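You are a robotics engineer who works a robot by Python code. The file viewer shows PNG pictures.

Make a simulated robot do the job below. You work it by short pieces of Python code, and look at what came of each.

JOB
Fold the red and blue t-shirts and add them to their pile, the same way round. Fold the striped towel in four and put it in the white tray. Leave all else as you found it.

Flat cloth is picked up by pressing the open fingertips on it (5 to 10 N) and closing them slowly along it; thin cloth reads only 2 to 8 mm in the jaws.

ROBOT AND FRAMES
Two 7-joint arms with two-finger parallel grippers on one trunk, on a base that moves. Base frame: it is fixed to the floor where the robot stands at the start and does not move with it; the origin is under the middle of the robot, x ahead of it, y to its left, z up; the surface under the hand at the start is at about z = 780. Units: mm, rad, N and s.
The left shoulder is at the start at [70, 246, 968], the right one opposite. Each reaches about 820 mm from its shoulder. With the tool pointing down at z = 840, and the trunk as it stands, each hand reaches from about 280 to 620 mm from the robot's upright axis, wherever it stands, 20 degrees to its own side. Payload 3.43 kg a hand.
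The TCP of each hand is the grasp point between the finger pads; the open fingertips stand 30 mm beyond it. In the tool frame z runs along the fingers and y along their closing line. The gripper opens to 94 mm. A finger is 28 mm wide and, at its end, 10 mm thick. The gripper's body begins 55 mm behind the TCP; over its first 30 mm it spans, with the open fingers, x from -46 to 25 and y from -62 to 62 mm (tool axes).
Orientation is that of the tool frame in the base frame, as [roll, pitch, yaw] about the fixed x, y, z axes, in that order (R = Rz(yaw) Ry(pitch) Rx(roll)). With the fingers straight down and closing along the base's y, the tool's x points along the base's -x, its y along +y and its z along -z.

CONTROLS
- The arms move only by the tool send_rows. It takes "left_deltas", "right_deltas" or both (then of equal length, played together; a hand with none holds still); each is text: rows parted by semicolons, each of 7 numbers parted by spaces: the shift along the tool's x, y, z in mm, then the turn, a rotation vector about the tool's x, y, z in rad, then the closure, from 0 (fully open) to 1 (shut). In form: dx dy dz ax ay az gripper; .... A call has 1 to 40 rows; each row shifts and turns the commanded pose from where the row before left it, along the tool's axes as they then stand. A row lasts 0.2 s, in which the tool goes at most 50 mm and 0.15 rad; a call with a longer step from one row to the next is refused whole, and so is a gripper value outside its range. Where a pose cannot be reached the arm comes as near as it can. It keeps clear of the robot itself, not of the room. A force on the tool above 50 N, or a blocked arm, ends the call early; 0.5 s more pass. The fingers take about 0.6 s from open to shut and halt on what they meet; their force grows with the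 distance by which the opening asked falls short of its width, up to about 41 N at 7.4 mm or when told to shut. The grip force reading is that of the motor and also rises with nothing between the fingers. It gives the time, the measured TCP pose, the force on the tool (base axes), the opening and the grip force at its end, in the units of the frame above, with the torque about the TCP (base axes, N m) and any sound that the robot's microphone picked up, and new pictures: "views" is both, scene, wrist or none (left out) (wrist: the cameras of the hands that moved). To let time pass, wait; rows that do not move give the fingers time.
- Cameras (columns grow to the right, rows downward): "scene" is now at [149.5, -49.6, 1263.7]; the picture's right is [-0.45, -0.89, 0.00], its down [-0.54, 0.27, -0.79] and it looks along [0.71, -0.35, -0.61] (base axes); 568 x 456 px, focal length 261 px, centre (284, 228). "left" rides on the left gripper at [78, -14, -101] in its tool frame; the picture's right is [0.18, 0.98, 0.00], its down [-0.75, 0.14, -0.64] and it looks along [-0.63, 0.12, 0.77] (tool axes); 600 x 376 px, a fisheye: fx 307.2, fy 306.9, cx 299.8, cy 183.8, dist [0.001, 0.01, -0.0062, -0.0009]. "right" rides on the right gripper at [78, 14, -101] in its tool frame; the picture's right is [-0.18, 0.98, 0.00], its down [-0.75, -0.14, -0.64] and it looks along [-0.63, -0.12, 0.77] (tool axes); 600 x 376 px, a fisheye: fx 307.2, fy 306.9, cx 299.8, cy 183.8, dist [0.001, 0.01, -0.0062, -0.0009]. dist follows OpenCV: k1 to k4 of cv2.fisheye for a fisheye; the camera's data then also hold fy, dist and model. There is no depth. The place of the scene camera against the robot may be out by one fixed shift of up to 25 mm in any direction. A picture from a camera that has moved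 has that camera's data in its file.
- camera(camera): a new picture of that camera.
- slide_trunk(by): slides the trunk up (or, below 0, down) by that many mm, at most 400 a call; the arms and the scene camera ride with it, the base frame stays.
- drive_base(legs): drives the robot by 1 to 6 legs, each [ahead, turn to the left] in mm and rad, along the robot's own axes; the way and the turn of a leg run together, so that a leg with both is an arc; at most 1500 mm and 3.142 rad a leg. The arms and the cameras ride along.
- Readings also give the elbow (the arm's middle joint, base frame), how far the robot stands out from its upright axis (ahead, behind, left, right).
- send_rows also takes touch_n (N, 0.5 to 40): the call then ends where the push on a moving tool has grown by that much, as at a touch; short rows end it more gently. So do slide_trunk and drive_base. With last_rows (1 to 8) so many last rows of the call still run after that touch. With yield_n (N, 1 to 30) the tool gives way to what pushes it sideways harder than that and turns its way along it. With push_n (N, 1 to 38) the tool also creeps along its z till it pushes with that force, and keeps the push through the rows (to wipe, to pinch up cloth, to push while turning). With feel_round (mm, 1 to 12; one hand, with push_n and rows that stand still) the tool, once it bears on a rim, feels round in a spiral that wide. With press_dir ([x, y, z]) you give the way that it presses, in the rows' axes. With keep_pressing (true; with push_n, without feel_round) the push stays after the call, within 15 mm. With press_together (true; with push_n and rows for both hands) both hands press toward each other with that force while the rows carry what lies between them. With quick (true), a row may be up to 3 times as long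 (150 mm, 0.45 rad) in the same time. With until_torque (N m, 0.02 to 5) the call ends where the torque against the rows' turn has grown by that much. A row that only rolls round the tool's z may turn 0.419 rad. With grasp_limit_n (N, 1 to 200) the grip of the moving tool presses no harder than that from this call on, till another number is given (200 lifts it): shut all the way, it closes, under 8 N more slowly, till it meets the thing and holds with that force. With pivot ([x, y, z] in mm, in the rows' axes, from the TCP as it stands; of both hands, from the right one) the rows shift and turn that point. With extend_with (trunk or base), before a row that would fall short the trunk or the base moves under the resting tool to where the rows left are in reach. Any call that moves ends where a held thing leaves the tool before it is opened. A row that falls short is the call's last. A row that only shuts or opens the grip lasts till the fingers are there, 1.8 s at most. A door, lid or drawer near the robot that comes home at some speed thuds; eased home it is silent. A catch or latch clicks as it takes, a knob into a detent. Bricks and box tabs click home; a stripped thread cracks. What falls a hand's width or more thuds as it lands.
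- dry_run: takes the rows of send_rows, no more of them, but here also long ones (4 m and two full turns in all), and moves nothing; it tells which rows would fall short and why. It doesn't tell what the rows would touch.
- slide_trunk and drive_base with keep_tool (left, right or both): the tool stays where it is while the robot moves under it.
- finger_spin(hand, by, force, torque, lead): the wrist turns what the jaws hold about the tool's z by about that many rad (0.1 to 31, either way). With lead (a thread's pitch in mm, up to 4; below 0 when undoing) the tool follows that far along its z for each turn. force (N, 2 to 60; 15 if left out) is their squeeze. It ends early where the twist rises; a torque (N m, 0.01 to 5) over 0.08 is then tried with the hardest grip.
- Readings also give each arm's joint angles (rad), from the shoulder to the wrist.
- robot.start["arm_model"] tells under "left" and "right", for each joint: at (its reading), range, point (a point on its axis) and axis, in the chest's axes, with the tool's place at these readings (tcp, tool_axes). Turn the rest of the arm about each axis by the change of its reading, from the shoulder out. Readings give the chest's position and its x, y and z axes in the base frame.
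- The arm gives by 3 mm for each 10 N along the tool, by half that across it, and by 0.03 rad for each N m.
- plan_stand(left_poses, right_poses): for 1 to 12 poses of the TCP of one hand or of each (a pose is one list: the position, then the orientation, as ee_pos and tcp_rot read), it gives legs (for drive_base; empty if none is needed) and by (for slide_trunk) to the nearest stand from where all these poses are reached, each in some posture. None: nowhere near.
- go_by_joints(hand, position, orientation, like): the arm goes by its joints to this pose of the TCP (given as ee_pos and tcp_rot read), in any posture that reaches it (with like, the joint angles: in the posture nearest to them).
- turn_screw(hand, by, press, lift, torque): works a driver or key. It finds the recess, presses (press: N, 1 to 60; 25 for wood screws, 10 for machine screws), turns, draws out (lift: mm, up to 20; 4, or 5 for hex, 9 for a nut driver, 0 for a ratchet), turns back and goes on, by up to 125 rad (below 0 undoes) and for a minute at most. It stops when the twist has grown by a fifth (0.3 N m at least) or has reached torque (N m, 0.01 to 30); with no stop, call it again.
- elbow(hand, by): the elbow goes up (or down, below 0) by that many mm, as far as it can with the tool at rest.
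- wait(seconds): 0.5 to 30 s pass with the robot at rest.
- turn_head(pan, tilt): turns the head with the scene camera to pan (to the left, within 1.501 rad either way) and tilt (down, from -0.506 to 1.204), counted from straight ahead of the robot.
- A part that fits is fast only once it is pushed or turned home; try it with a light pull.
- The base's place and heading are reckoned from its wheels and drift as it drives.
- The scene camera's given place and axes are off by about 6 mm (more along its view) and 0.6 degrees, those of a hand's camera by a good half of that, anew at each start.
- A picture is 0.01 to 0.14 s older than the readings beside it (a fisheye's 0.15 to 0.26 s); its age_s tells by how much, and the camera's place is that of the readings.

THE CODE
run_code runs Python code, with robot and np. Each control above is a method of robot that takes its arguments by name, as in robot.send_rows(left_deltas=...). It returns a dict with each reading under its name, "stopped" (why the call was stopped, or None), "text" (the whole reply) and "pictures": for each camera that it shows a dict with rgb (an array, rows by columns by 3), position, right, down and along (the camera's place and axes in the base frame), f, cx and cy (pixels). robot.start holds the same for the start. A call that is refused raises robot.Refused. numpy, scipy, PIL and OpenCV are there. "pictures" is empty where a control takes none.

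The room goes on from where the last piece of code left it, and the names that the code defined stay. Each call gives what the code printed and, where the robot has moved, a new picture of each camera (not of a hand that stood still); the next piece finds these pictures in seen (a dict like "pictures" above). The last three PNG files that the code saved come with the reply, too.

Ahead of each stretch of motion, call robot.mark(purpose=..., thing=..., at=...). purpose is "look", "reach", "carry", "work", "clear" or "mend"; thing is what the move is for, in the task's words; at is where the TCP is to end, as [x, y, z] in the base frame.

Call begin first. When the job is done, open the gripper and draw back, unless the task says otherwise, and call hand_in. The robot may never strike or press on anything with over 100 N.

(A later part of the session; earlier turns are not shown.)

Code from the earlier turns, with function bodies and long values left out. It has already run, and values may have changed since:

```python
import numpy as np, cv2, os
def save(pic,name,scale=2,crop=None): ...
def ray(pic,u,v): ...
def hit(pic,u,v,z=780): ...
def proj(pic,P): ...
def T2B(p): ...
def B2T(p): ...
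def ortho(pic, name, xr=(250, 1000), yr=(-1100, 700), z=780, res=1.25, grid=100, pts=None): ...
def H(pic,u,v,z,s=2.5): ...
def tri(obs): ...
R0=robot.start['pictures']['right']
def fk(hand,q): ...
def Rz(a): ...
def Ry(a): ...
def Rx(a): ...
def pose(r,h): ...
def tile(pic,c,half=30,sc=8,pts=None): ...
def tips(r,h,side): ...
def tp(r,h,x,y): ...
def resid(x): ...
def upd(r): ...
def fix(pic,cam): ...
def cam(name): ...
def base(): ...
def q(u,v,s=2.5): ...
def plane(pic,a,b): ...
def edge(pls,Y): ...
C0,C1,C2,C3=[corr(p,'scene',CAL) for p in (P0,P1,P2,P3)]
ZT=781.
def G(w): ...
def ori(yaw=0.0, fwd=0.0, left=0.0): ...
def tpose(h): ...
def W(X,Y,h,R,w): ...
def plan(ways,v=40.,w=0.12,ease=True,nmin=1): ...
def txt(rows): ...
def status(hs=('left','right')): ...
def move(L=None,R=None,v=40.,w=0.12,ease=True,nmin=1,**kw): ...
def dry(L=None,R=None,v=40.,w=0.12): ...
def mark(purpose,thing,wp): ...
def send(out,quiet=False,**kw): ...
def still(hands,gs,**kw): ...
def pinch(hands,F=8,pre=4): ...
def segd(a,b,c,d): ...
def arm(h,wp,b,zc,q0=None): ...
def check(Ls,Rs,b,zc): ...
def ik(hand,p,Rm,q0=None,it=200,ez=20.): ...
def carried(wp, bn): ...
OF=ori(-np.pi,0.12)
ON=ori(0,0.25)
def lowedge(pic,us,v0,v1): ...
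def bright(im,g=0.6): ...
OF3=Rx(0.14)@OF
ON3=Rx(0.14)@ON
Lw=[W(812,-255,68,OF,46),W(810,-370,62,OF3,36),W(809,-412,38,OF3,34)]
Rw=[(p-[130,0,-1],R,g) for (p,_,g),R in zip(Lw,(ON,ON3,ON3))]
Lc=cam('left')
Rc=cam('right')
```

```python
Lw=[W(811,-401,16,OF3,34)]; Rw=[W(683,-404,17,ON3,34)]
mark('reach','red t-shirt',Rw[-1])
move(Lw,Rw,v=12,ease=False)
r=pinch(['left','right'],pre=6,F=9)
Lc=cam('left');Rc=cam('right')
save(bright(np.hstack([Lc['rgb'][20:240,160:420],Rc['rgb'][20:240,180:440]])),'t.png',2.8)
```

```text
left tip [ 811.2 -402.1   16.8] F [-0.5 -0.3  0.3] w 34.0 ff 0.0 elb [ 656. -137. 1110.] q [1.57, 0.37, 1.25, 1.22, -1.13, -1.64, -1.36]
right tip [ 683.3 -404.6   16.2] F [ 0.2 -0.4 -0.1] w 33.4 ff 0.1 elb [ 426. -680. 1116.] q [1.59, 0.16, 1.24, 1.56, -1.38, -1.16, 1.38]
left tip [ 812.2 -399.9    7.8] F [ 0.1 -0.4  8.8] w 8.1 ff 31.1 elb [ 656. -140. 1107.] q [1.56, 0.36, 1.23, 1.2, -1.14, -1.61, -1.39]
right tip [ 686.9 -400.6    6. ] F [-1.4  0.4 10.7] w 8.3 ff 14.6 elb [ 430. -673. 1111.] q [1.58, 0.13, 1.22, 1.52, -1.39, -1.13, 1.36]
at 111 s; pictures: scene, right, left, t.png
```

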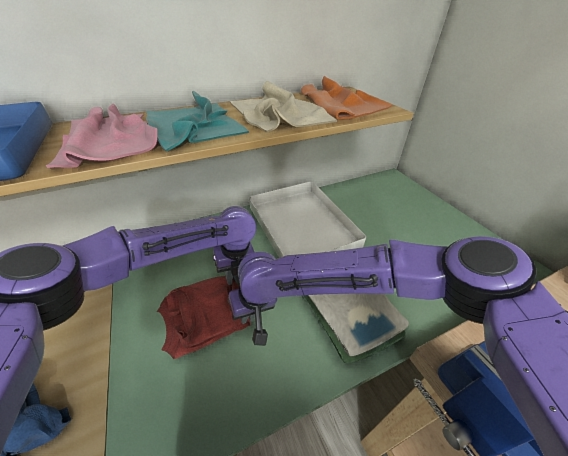

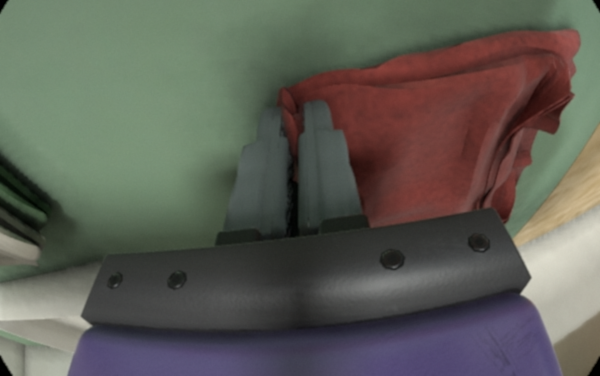

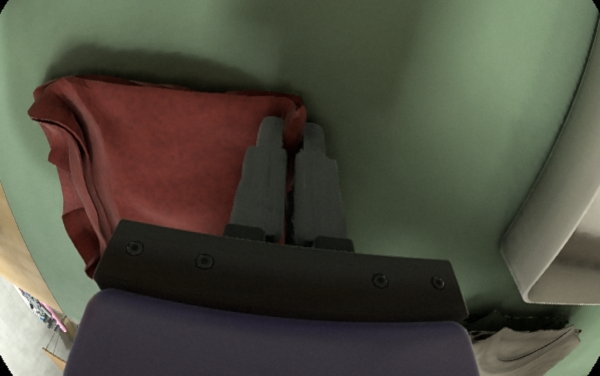

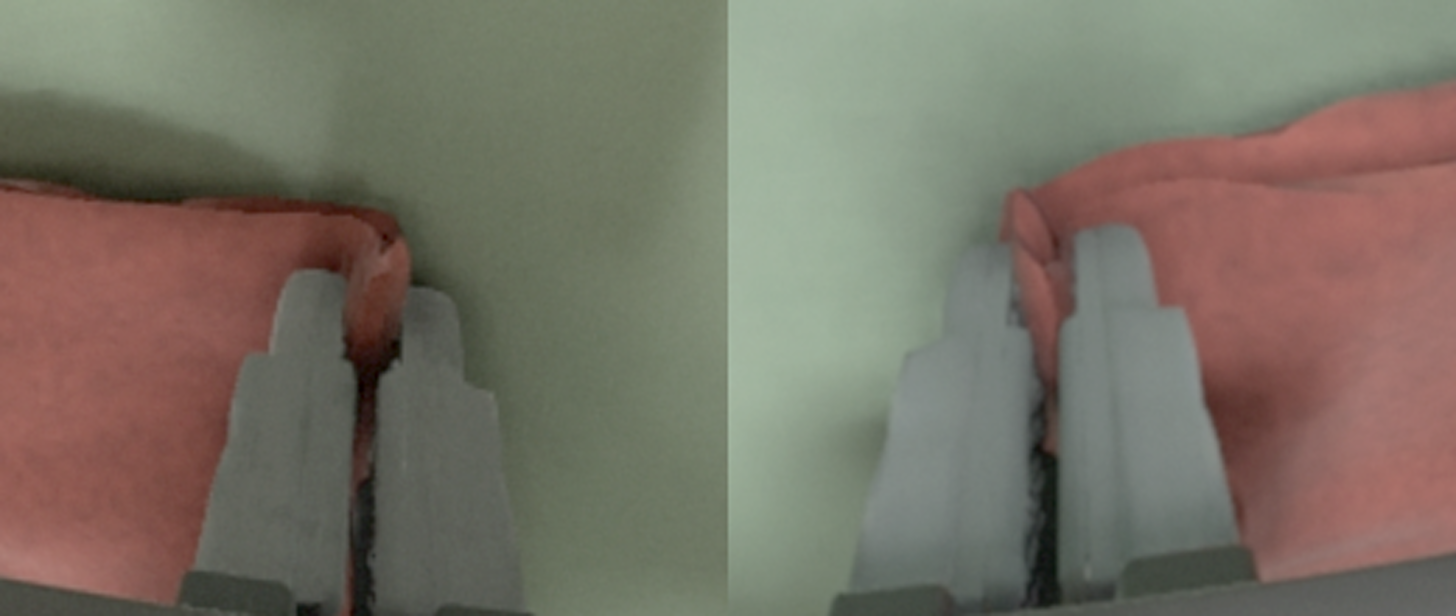

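```python
C=cam('scene'); ortho(C,'o0.png',xr=(450,850),yr=(-900,-500),res=.5,z=ZT+38,grid=50);
def pair(pts,d,Ol,Or,w=0):
    Ls=[];Rs=[]
    for X,Y,h,ph,roll in pts:
        e=Rz(ph)@[d/2,0,0]
        Ls.append(W(X+e[0],Y+e[1],h,Rz(ph)@Rx(roll)@Ol,w)); Rs.append(W(X-e[0],Y-e[1],h,Rz(ph)@Rx(roll)@Or,w))
    return Ls,Rs
Lw,Rw=pair([(738,-378,115,0.08,0.05),(678,-405,205,0.45,0),(655,-520,280,1.0,-0.1),(700,-645,290,np.pi/2,-0.25)],126,OF,ON)
dry(Lw,Rw,v=28)
L2,R2=pair([(715,-645,245,np.pi/2,-0.3),(620,-645,150,np.pi/2,-0.25),(525,-645,55,np.pi/2,-0.15)],126,OF,ON)
dry(Lw+L2,Rw+R2,v=45)
check(Lw+L2,Rw+R2,base(),1118)
```

```text
22 every row is in reach
25 every row is in reach
err 0 0 gap 38 (2, 2) vise 66 j4 1.47 1.62 j7 -1.18 1.46 elb [ 658.  -73. 1138.] [ 430. -672. 1138.]
err 0 0 gap 38 (2, 2) vise 60 j4 1.68 1.87 j7 -0.4 1.21 elb [ 657.  -64. 1138.] [ 391. -732. 1138.]
err 0 0 gap 38 (2, 2) vise 57 j4 1.45 1.8 j7 0.7 0.43 elb [ 647. -172. 1139.] [ 325. -789. 1138.]
err 0 0 gap 38 (2, 2) vise 57 j4 0.66 1.2 j7 0.93 -0.65 elb [ 555. -312. 1154.] [ 342. -777. 1138.]
err 0 0 gap 38 (2, 2) vise 57 j4 0.77 1.25 j7 0.77 -0.84 elb [ 574. -296. 1138.] [ 330. -786. 1138.]
err 0 0 gap 38 (2, 2) vise 66 j4 1.17 1.72 j7 0.92 -0.92 elb [ 594. -274. 1138.] [ 237. -825. 1138.]
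err 0 0 gap 38 (2, 2) vise 20 j4 1.29 1.97 j7 0.92 -1.0 elb [ 575. -295. 1138.] [ 178. -833. 1138.]
at 111 s; pictures: scene, o0.png
```

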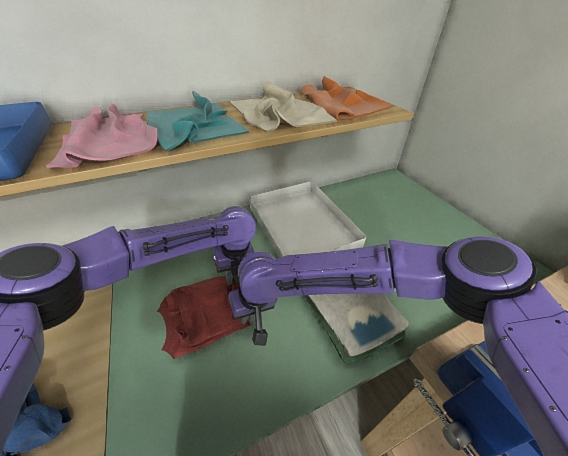

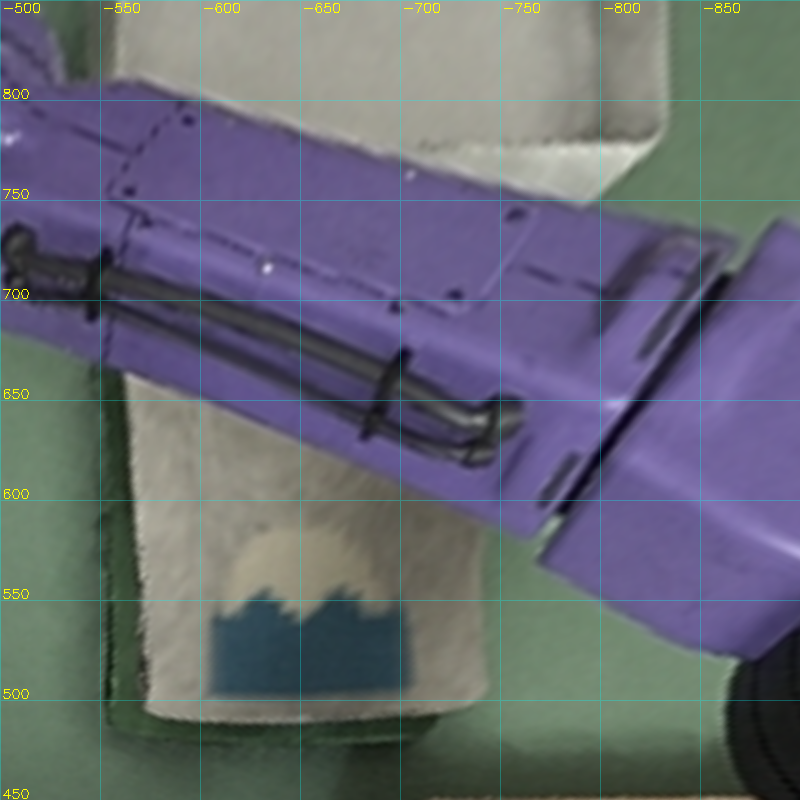

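```python
Lw,Rw=pair([(738,-378,115,0.08,0.05),(678,-405,205,0.45,0),(655,-520,280,1.0,-0.1),(695,-650,290,np.pi/2,-0.25)],126,OF,ON)
mark('carry','red t-shirt',Rw[-1])
r=move(Lw,Rw,v=26,w=0.1)
C=cam('scene'); save(C,'s.png',4,crop=(220,150,480,400))
Lc=cam('left');Rc=cam('right')
save(bright(np.hstack([Lc['rgb'][0:240,160:420],Rc['rgb'][0:240,180:440]])),'t.png',2.8)
```

```text
left tip [ 696.2 -586.4  285.1] F [-0.5 -0.5 -0.6] w 6.9 ff 26.9 elb [ 532. -295. 1253.] q [2.15, -0.32, 1.01, 0.71, -0.28, -1.98, 0.37]
right tip [ 698.  -713.8  285.2] F [ 0.4  0.6 -0.8] w 7.6 ff 12.2 elb [ 331. -783. 1160.] q [1.7, 0.65, 1.83, 1.2, -0.71, -2.02, -0.74]
at 117 s; pictures: scene, right, left, s.png, t.png
```

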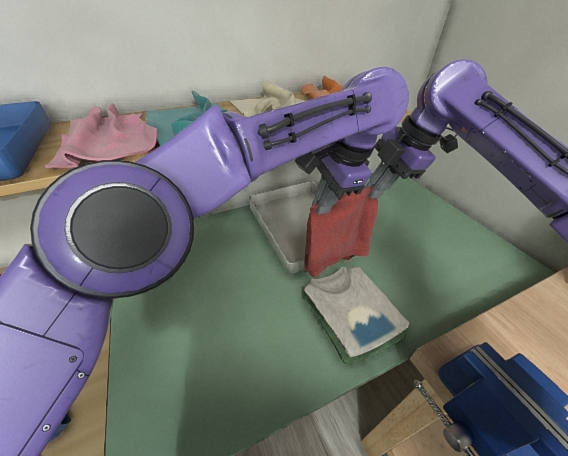

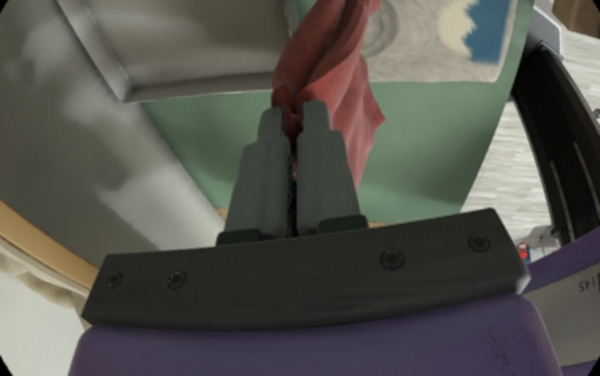

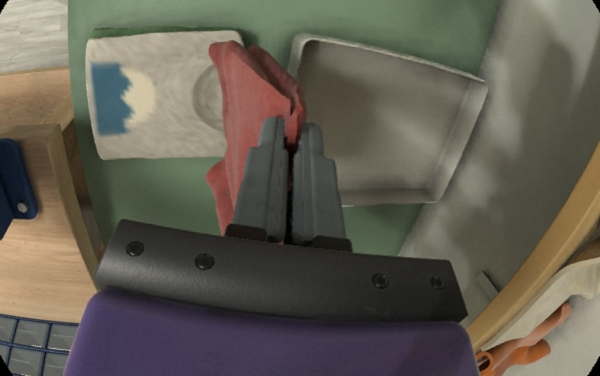

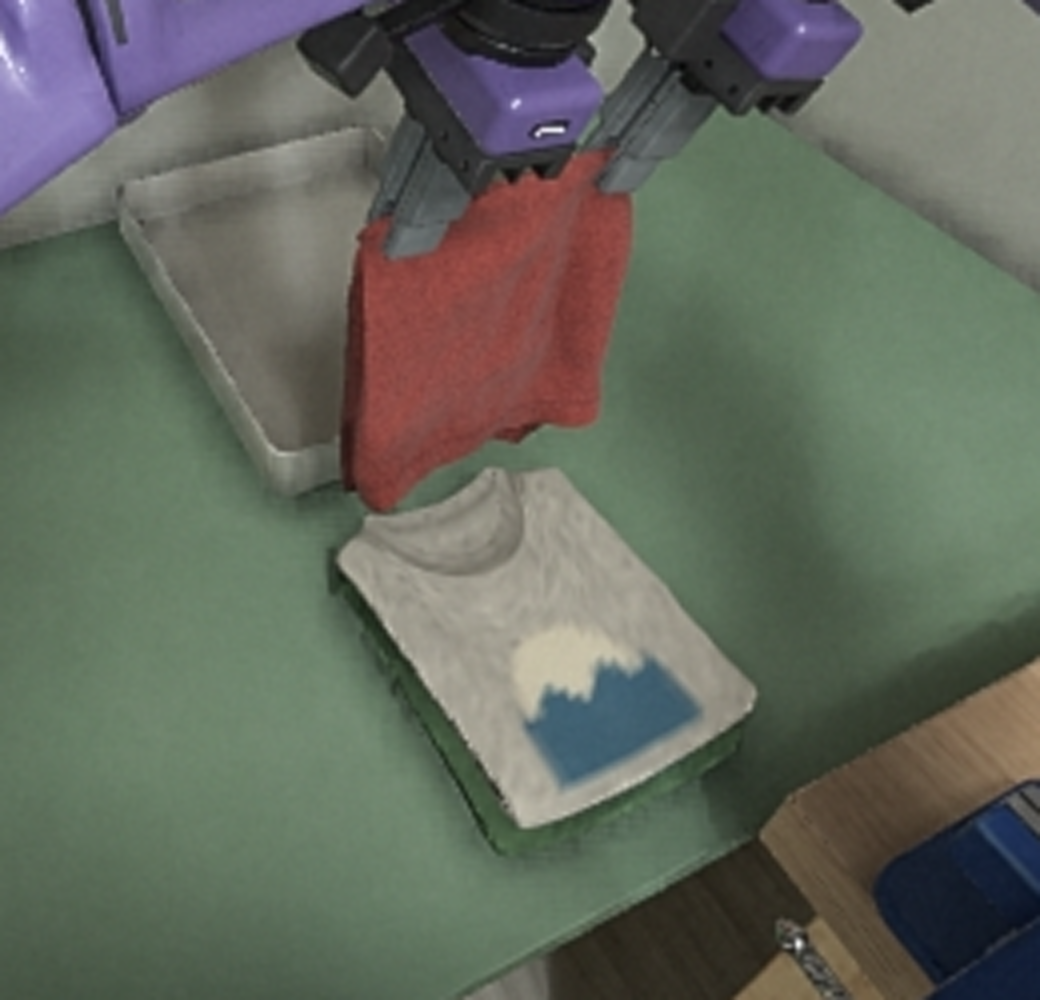

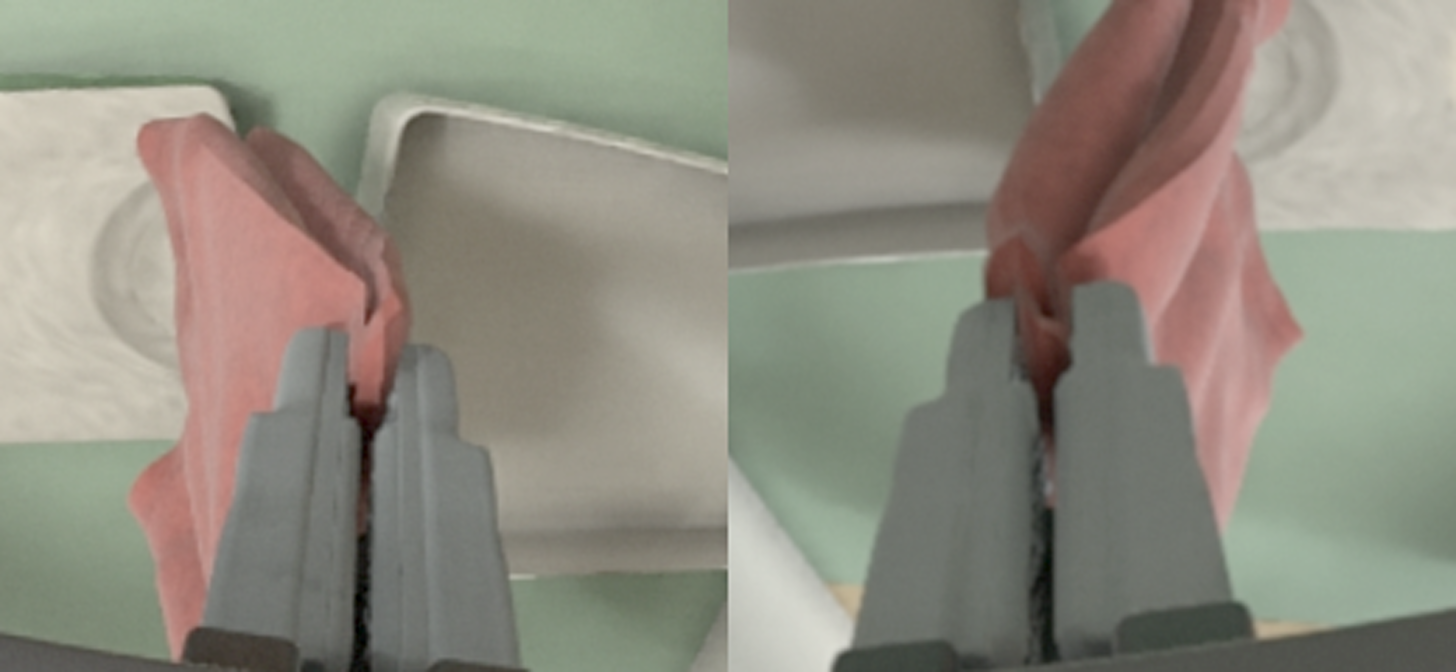

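```python
def sc(u,v): return (220+u/4-0.375,150+v/4-0.375)
print('hem L',tri([(C,*sc(380,510)),(Lc,210,46)]))
print('hem R',tri([(C,*sc(597,422)),(Lc,207,177),(Rc,180+(1303-728)/2.8,337/2.8)]))
print('shoulder L',tri([(C,*sc(345,488)),(Lc,160+255/2.8,128/2.8)]))
print('print nl',tri([(C,*sc(565,790)),(Lc,91,62)]),'nr',tri([(C,*sc(700,715)),(Lc,99,136)]))
print('pile nl',tri([(C,*sc(522,827)),(Lc,86,39)]),'fl',tri([(C,*sc(337,558)),(Lc,237,31)]),'nr',tri([(C,*sc(757,700)),(Lc,99,159)]))
print('tray',tri([(C,*sc(277,452)),(Lc,298,35)]),tri([(C,*sc(119,190)),(Lc,488,81)]),tri([(C,*sc(364,127)),(Lc,447,203)]))
ortho(C,'o0.png',xr=(450,850),yr=(-900,-500),res=.5,z=ZT+32,grid=50);
```

```text
hem L (array([ 654.5, -568. ,  900.8]), [0.09307319978836696, 0.09307319978847002])
hem R (array([ 642. , -661.9,  982. ]), [31.481113161463163, 15.71310454213757, 18.918153661896557])
shoulder L (array([ 698.1, -569.6,  870. ]), [0.449687145483885, 0.4496871454838155])
print nl (array([ 502. , -604.3,  817.9]), [1.8042276697252526, 1.8042276697253712]) nr (array([ 505.8, -704.7,  817.5]), [1.1074942880231586, 1.1074942880229872])
pile nl (array([ 495.5, -573.7,  815.9]), [0.6124228774754712, 0.6124228774755142]) fl (array([ 685.7, -561. ,  816.7]), [0.5426661381465205, 0.542666138146383]) nr (array([ 499.9, -741.9,  816.5]), [0.8633879764955261, 0.8633879764954432])
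tray (array([ 752.8, -550.8,  854.3]), [1.9312991839773817, 1.9312991839772435]) (array([1090.3, -549.5,  848.6]), [0.20329084789287735, 0.20329084789294763]) (array([ 1778.5, -1208.2,   361.1]), [1.4111221565262406, 1.411122156525972])
at 117 s; pictures: o0.png
```

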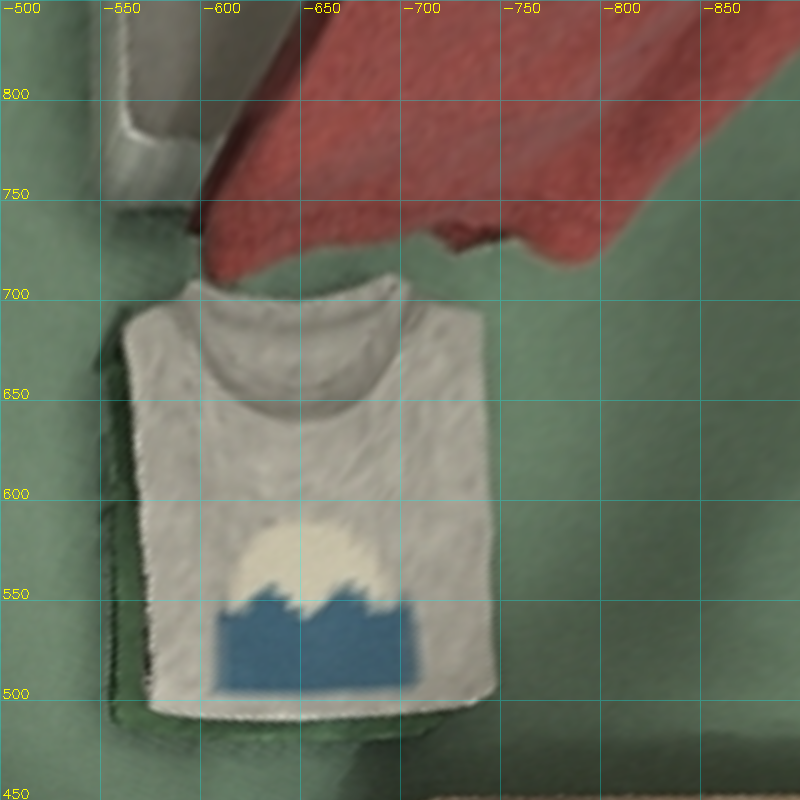

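```python
print(tri([(C,473,347),(C3,*q(757,456))]),tri([(C,485,342),(C3,*q(765,450))]))
for uv in((473,347),(485,342),(568,402),(442,366),(568,425)): print(uv,B2T(hit(C,*uv,1005)))
save(C,'s.png',5,crop=(400,320,568,456)); save(C3,'s2.png',8,crop=(275,170,375,250))
Lw,Rw=pair([(730,-650,262,np.pi/2,-0.35),(722,-650,210,np.pi/2,-0.35),(675,-651,190,np.pi/2,-0.33),(590,-653,128,np.pi/2,-0.27),(507,-655,57,np.pi/2,-0.2)],127,OF,ON)
dry(Lw,Rw,v=20)
```

```text
(array([ 383.2, -692.3,  986.7]), [4.062378679717031, 4.062378679717131]) (array([ 382.8, -715.4,  984.7]), [1.2354551771038047, 1.2354551771039755])
(473, 347) [ 383.4 -672.6 1005. ]
(485, 342) [ 381.3 -695.6 1005. ]
(568, 402) [ 286.3 -721.1 1005. ]
(442, 366) [ 382.6 -609.4 1005. ]
(568, 425) [ 272.4 -693.8 1005. ]
20 every row is in reach
at 118 s; pictures: scene, s.png, s2.png
```

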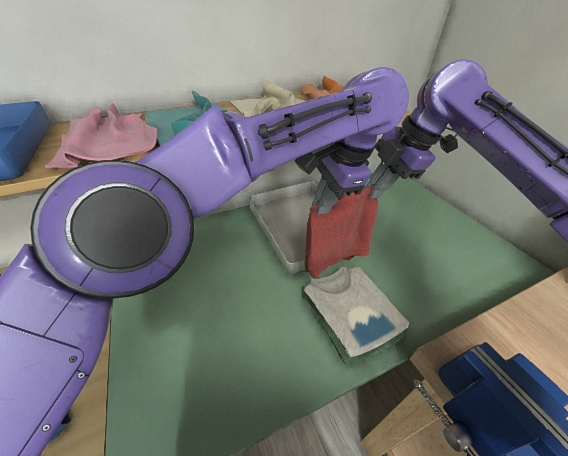

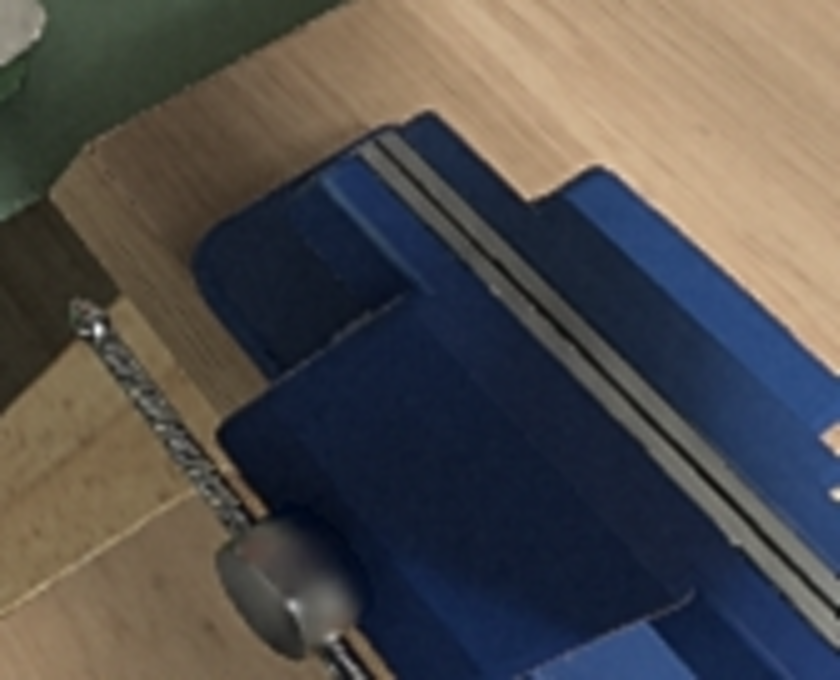

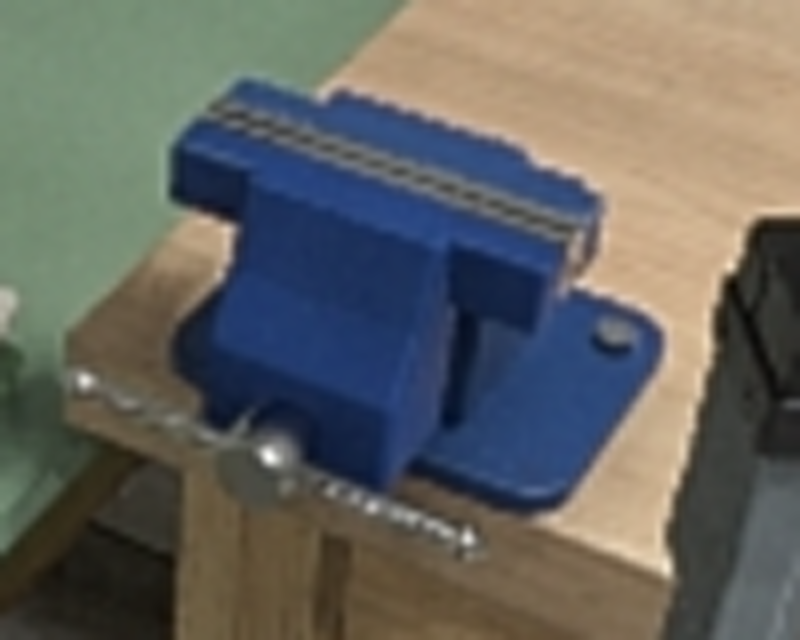

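```python
mark('carry','red t-shirt',Rw[-1])
r=move(Lw[:4],Rw[:4],v=20)
C=cam('scene'); save(C,'s.png',4,crop=(220,150,480,400))
```

```text
left tip [ 590.2 -589.6  127.7] F [-0.6 -0.8 -0.4] w 6.9 ff 26.4 elb [ 543. -300. 1229.] q [2.06, -0.32, 1.04, 1.22, -0.63, -1.6, 0.68]
right tip [ 590.6 -716.4  128.4] F [ 1.1  0.5 -0.3] w 7.6 ff 12.3 elb [ 205. -833. 1093.] q [1.35, 1.12, 1.82, 1.83, -1.01, -1.58, -0.88]
at 122 s; pictures: scene, right, left, s.png
```

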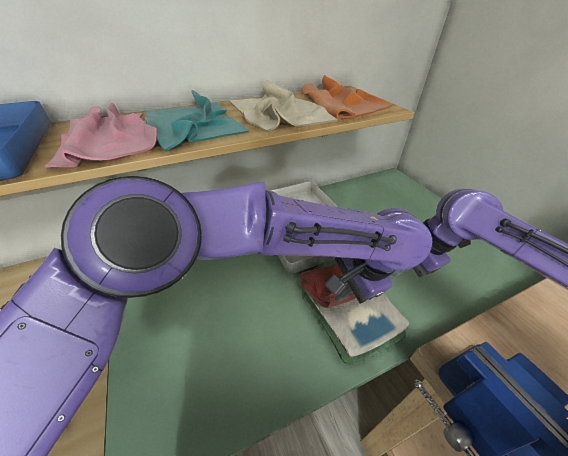

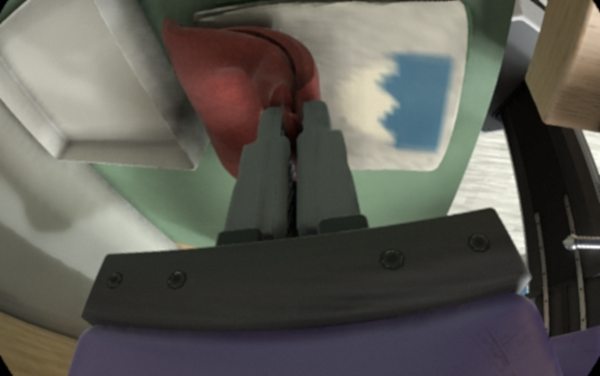

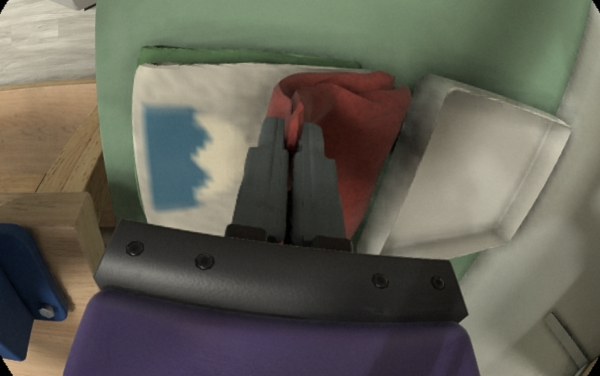

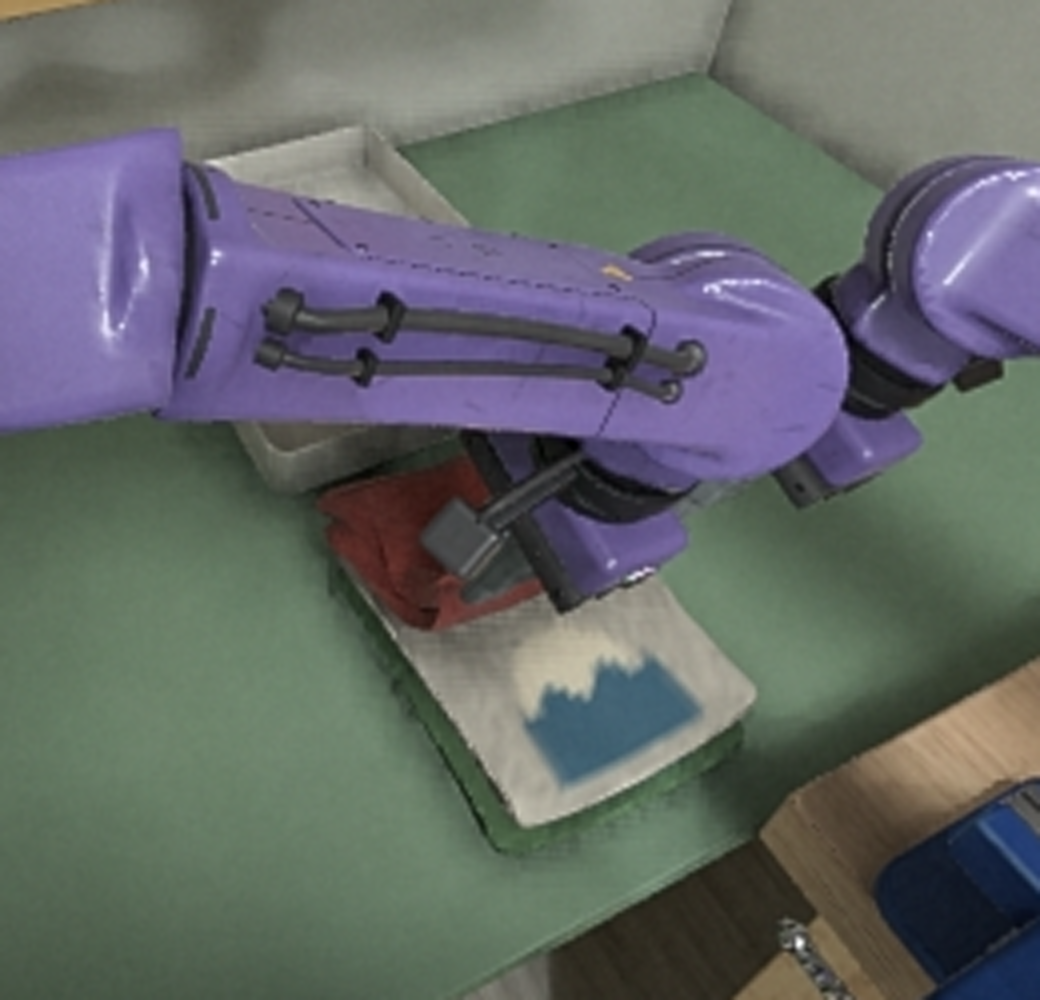

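```python
upd(robot.elbow(hand='right',by=60)); status(['right'])
Lw,Rw=pair([(545,-654,88,np.pi/2,-0.27),(508,-655,56,np.pi/2,-0.27)],127,OF,ON)
dry(Lw,Rw,v=18)
r=move(Lw,Rw,v=18)
Lc=cam('left');Rc=cam('right')
a=ortho(Lc,'o1.png',xr=(430,800),yr=(-800,-500),res=.5,z=ZT+48,grid=50);
b=ortho(Rc,'o2.png',xr=(430,800),yr=(-800,-500),res=.5,z=ZT+48,grid=50);
```

```text
right tip [ 590.5 -716.1  128.5] F [ 0.5  0.5 -0.6] w 7.6 ff 12.0 elb [ 205. -833. 1145.] q [1.8, 1.12, 1.29, 1.83, -0.92, -1.36, -0.99]
9 every row is in reach
left tip [ 507.4 -592.7   56.7] F [ 0.7 -1.2  2.8] w 6.9 ff 26.7 elb [ 546. -319. 1167.] q [1.8, -0.38, 1.17, 1.3, -0.9, -1.68, 0.99]
right tip [ 508.2 -718.5   56.2] F [1.4 0.3 0.8] w 7.6 ff 12.7 elb [ 129. -833. 1118.] q [1.7, 1.39, 1.21, 2.07, -1.13, -1.21, -1.08]
at 126 s; pictures: scene, right, left, o1.png, o2.png
```

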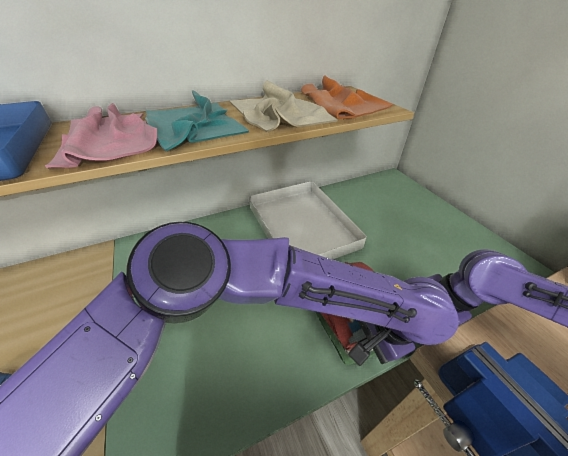

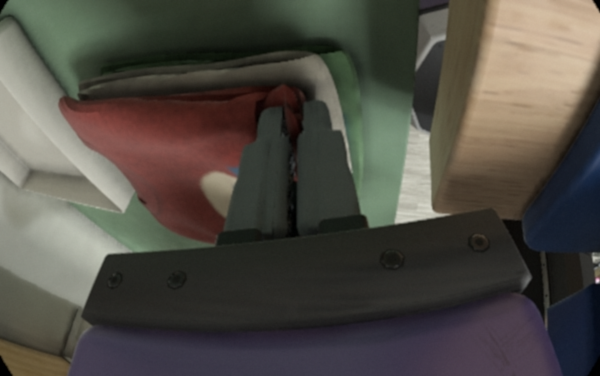

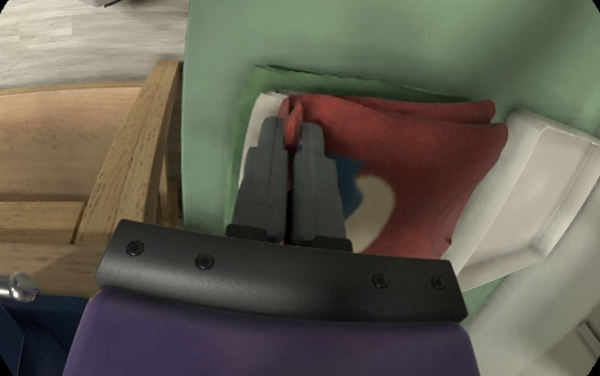

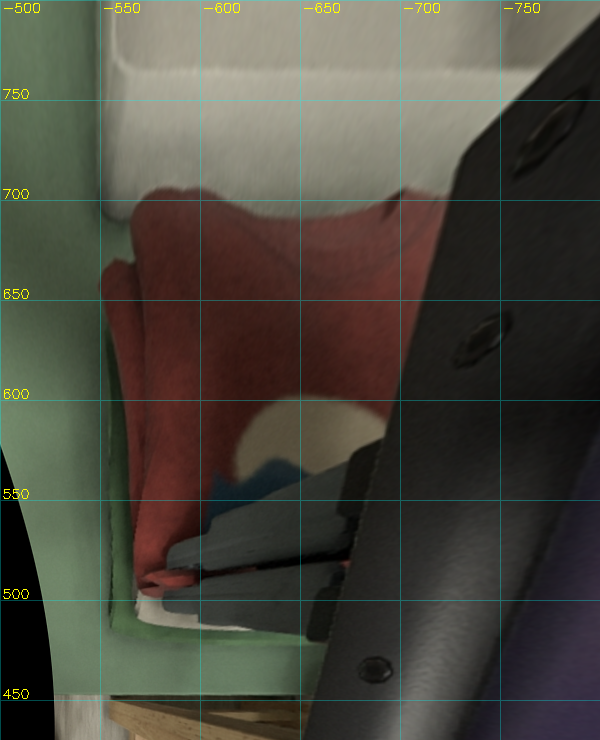

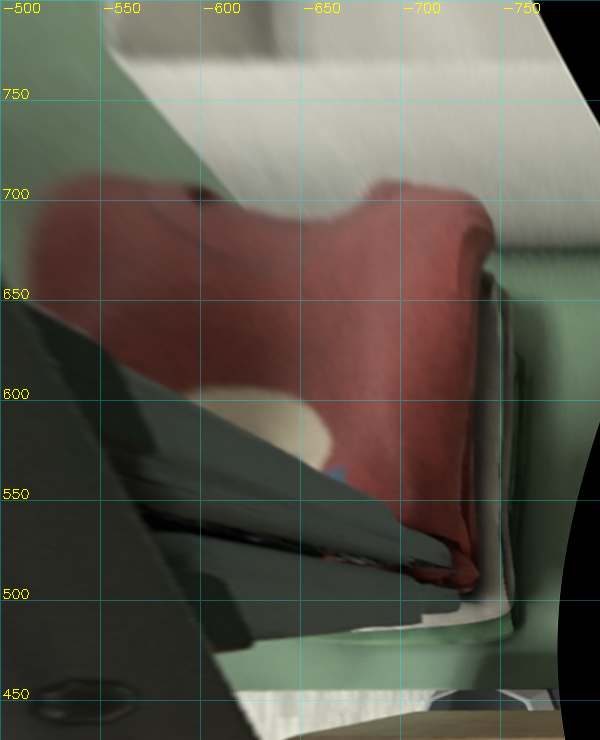

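```python
Lw,Rw=pair([(502,-655,61,np.pi/2,-0.27),(488,-655,78,np.pi/2,-0.2),(490,-640,150,np.pi/2,-0.05)],127,OF,ON,w=24)
mark('clear','red t-shirt',Rw[-1])
move(Lw[:1],Rw[:1],v=10,ease=False,nmin=2,quiet=True)
Lw=Lw[1:]+[W(560,-420,230,ori(-np.pi/2+0.3),50)]; Rw=Rw[1:]+[W(480,-715,270,ori(np.pi/2-0.5),50)]
dry(Lw,Rw,v=30)
r=move(Lw,Rw,v=30)
C=cam('scene'); save(C,'s.png',4,crop=(220,150,480,400)); ortho(C,'o0.png',xr=(450,850),yr=(-900,-500),res=.5,z=ZT+55,grid=50);
```

```text
12 every row is in reach
left tip [ 560.2 -420.7  229.8] F [-0.5 -0.4 -0.1] w 49.0 ff 0.1 elb [ 626.  -91. 1255.] q [2.12, 0.48, 1.38, 1.98, -0.55, -1.75, 1.12]
right tip [ 481.3 -713.8  270. ] F [0.  0.1 0.1] w 48.5 ff 0.0 elb [ 171. -823. 1206.] q [2.3, 1.15, 1.21, 2.01, -0.44, -2.15, 0.1]
at 130 s; pictures: scene, right, left, s.png, o0.png
```

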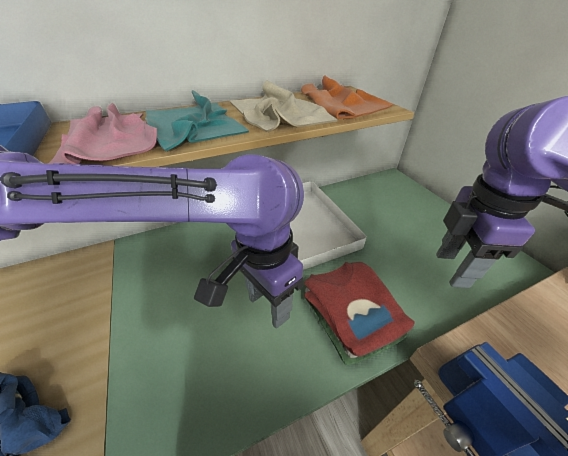

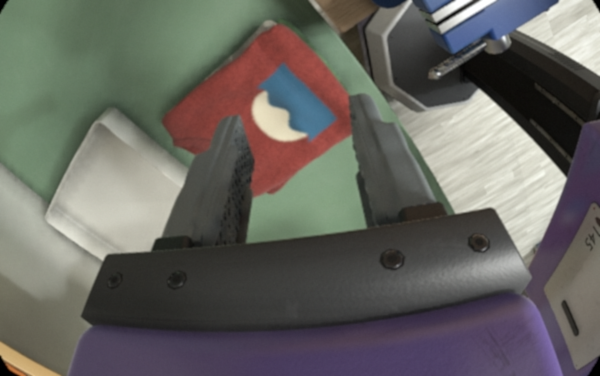

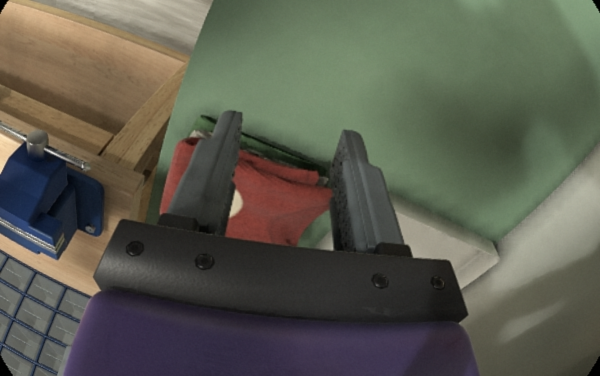

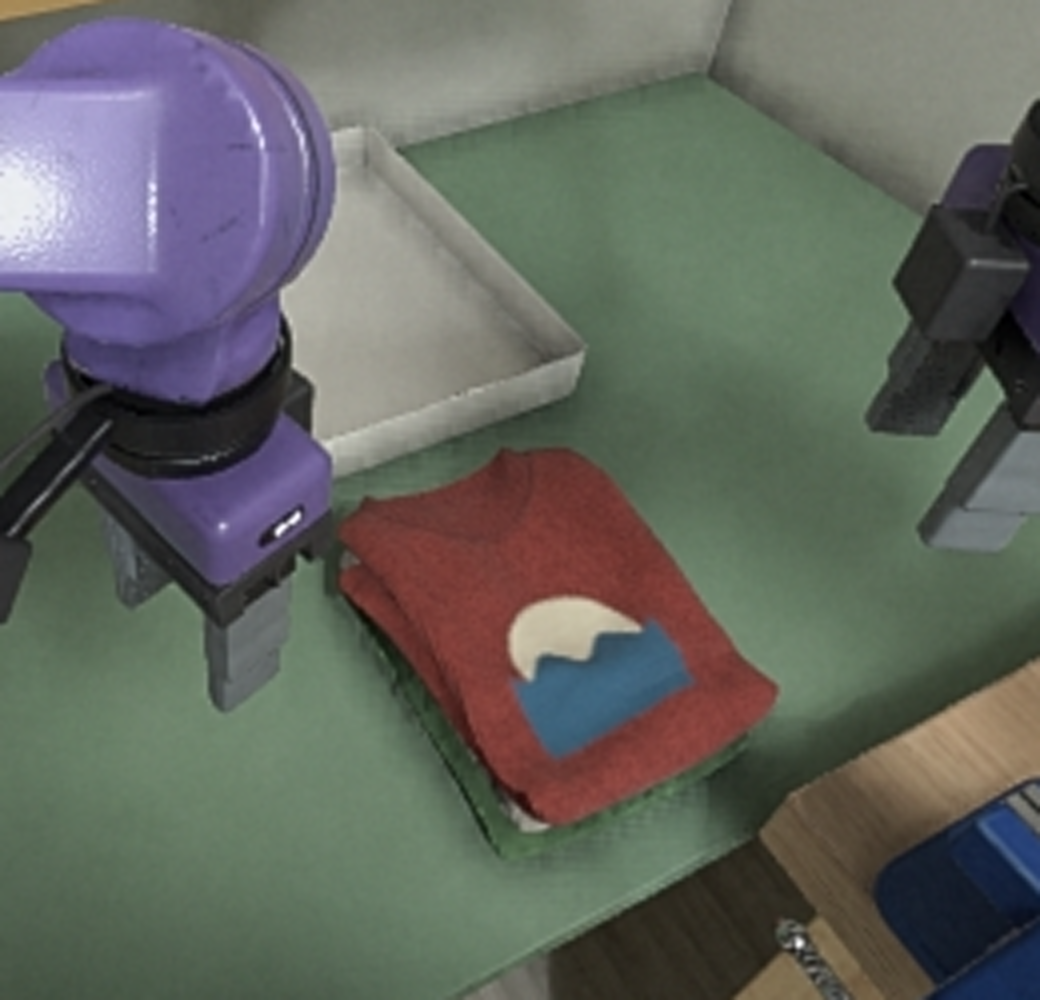

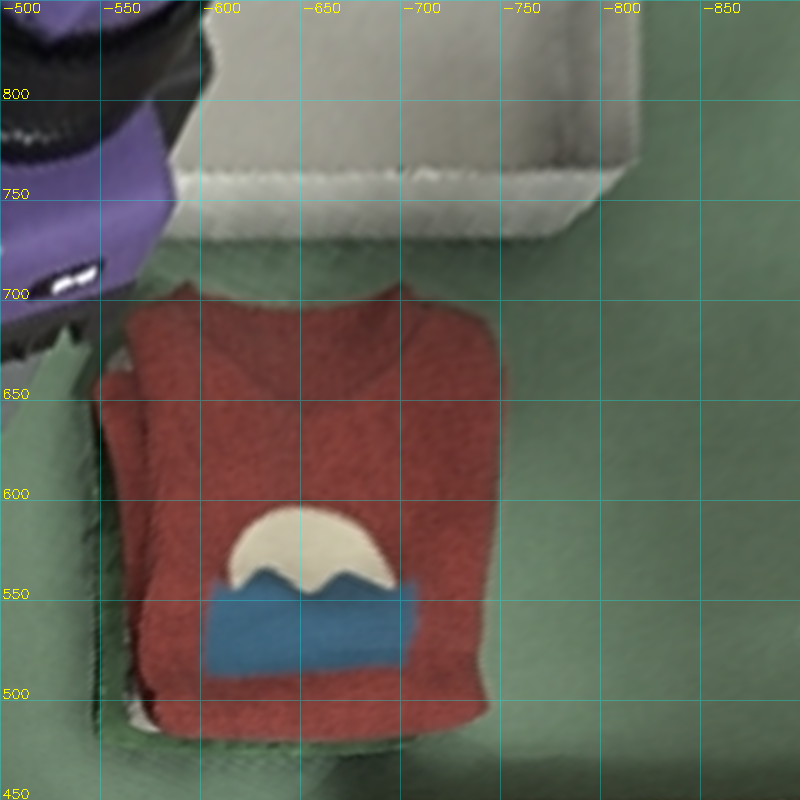

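```python
b=base()
mark('reach','blue t-shirt',W(690,60,170,ori(0),50))
r=upd(robot.drive_base(legs=[[0,float(0.15-b[2])]])); print(r['stopped'],base().round(3).tolist()); status()
r=upd(robot.turn_head(pan=0.3,tilt=0.85))
C=fix(r['pictures']['scene'],'scene'); ortho(C,'o0.png',xr=(430,900),yr=(-150,550),res=.5,z=ZT+15,grid=50);
save(bright(R0['rgb']),'t1.png',6,crop=(205,135,385,255))
```

```text
None [205.025, -291.084, 0.154]
left tip [ 572.8 -205.6  229.6] F [-0.3  0.2 -0.4] w 49.0 ff 0.0 elb [ 448.  105. 1256.] q [2.12, 0.48, 1.38, 1.98, -0.55, -1.75, 1.11]
right tip [ 667.1 -494.8  269.7] F [-0.4  0.2  0.1] w 48.5 ff 0.0 elb [ 467. -755. 1206.] q [2.3, 1.15, 1.21, 2.01, -0.44, -2.15, 0.1]
at 133 s; pictures: scene, right, left, o0.png, t1.png
```

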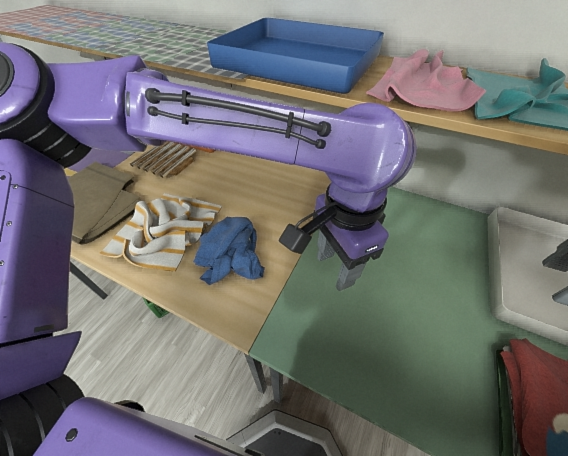

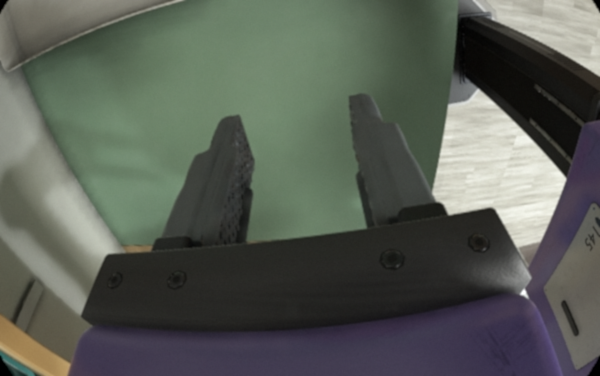

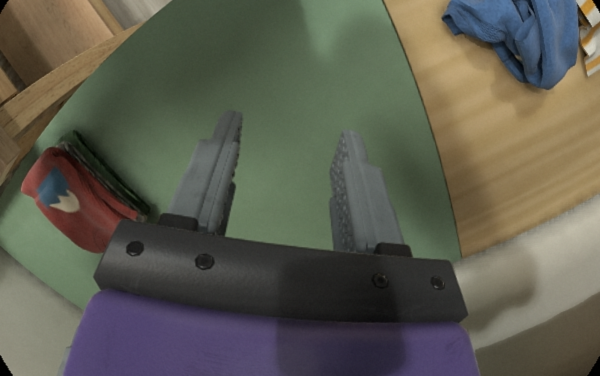

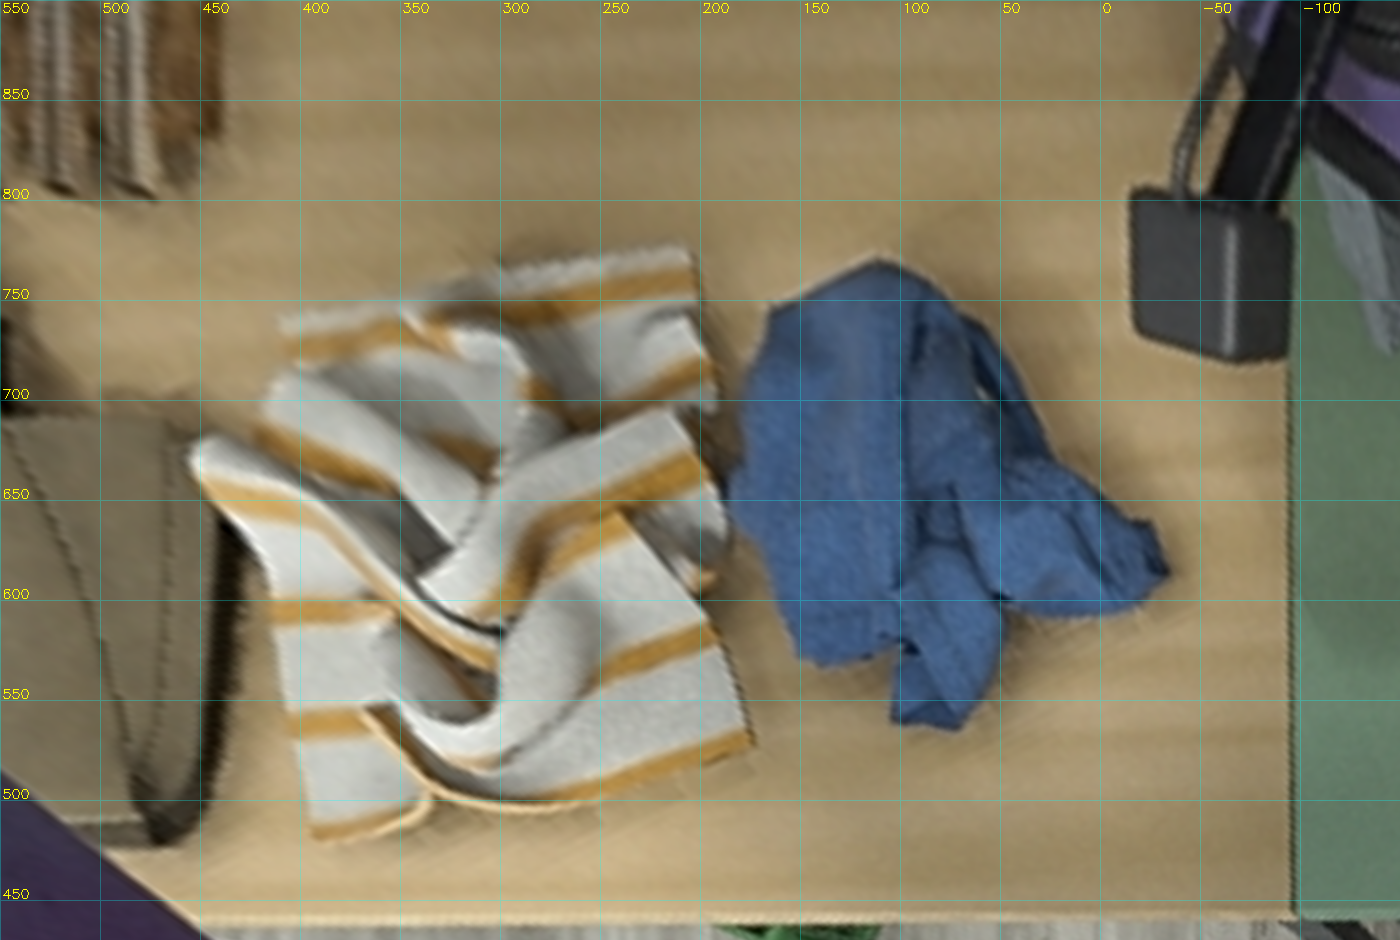

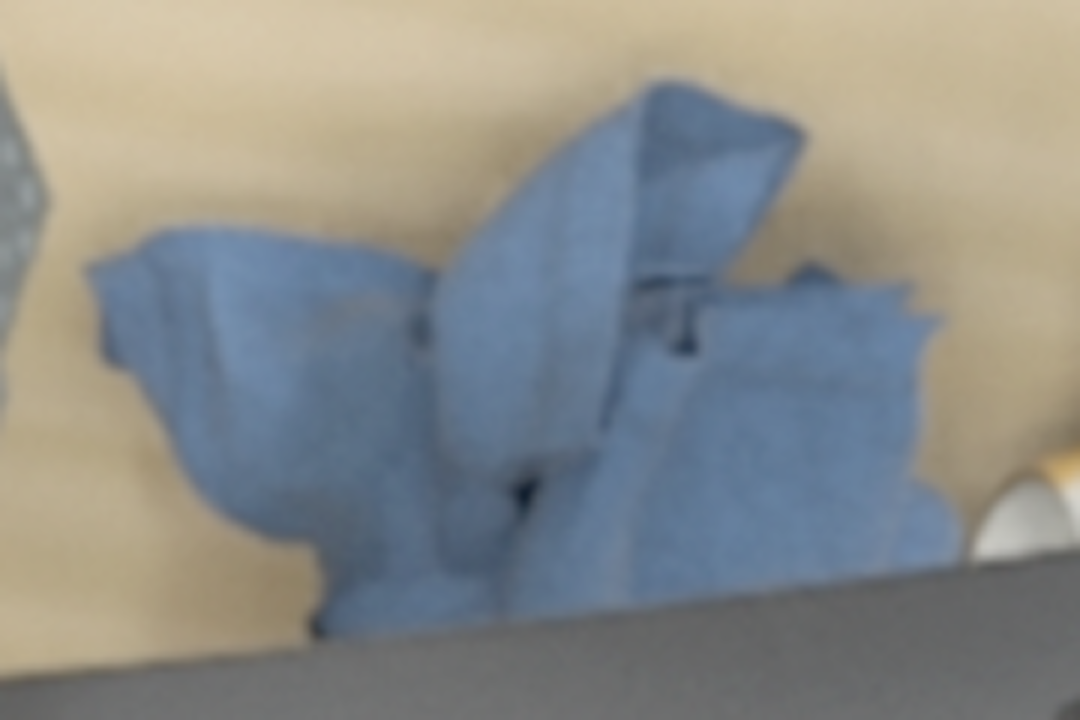

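```python
Lw=[W(575,60,125,ori(-0.1),94)]
dry(Lw)
mark('reach','blue t-shirt',Lw[-1])
r=move(Lw,v=40)
Lc=cam('left'); save(bright(Lc['rgb'],0.8),'t1.png',4,crop=(130,0,470,250))
```

```text
10 every row is in reach
left tip [574.6  60.8 124.8] F [-0.4 -0.4 -0.1] w 92.0 ff 0.0 elb [ 295.  244. 1160.] q [2.08, 1.26, 1.04, 2.14, -0.93, -1.75, 1.11]
at 135 s; pictures: scene, left, t1.png
```

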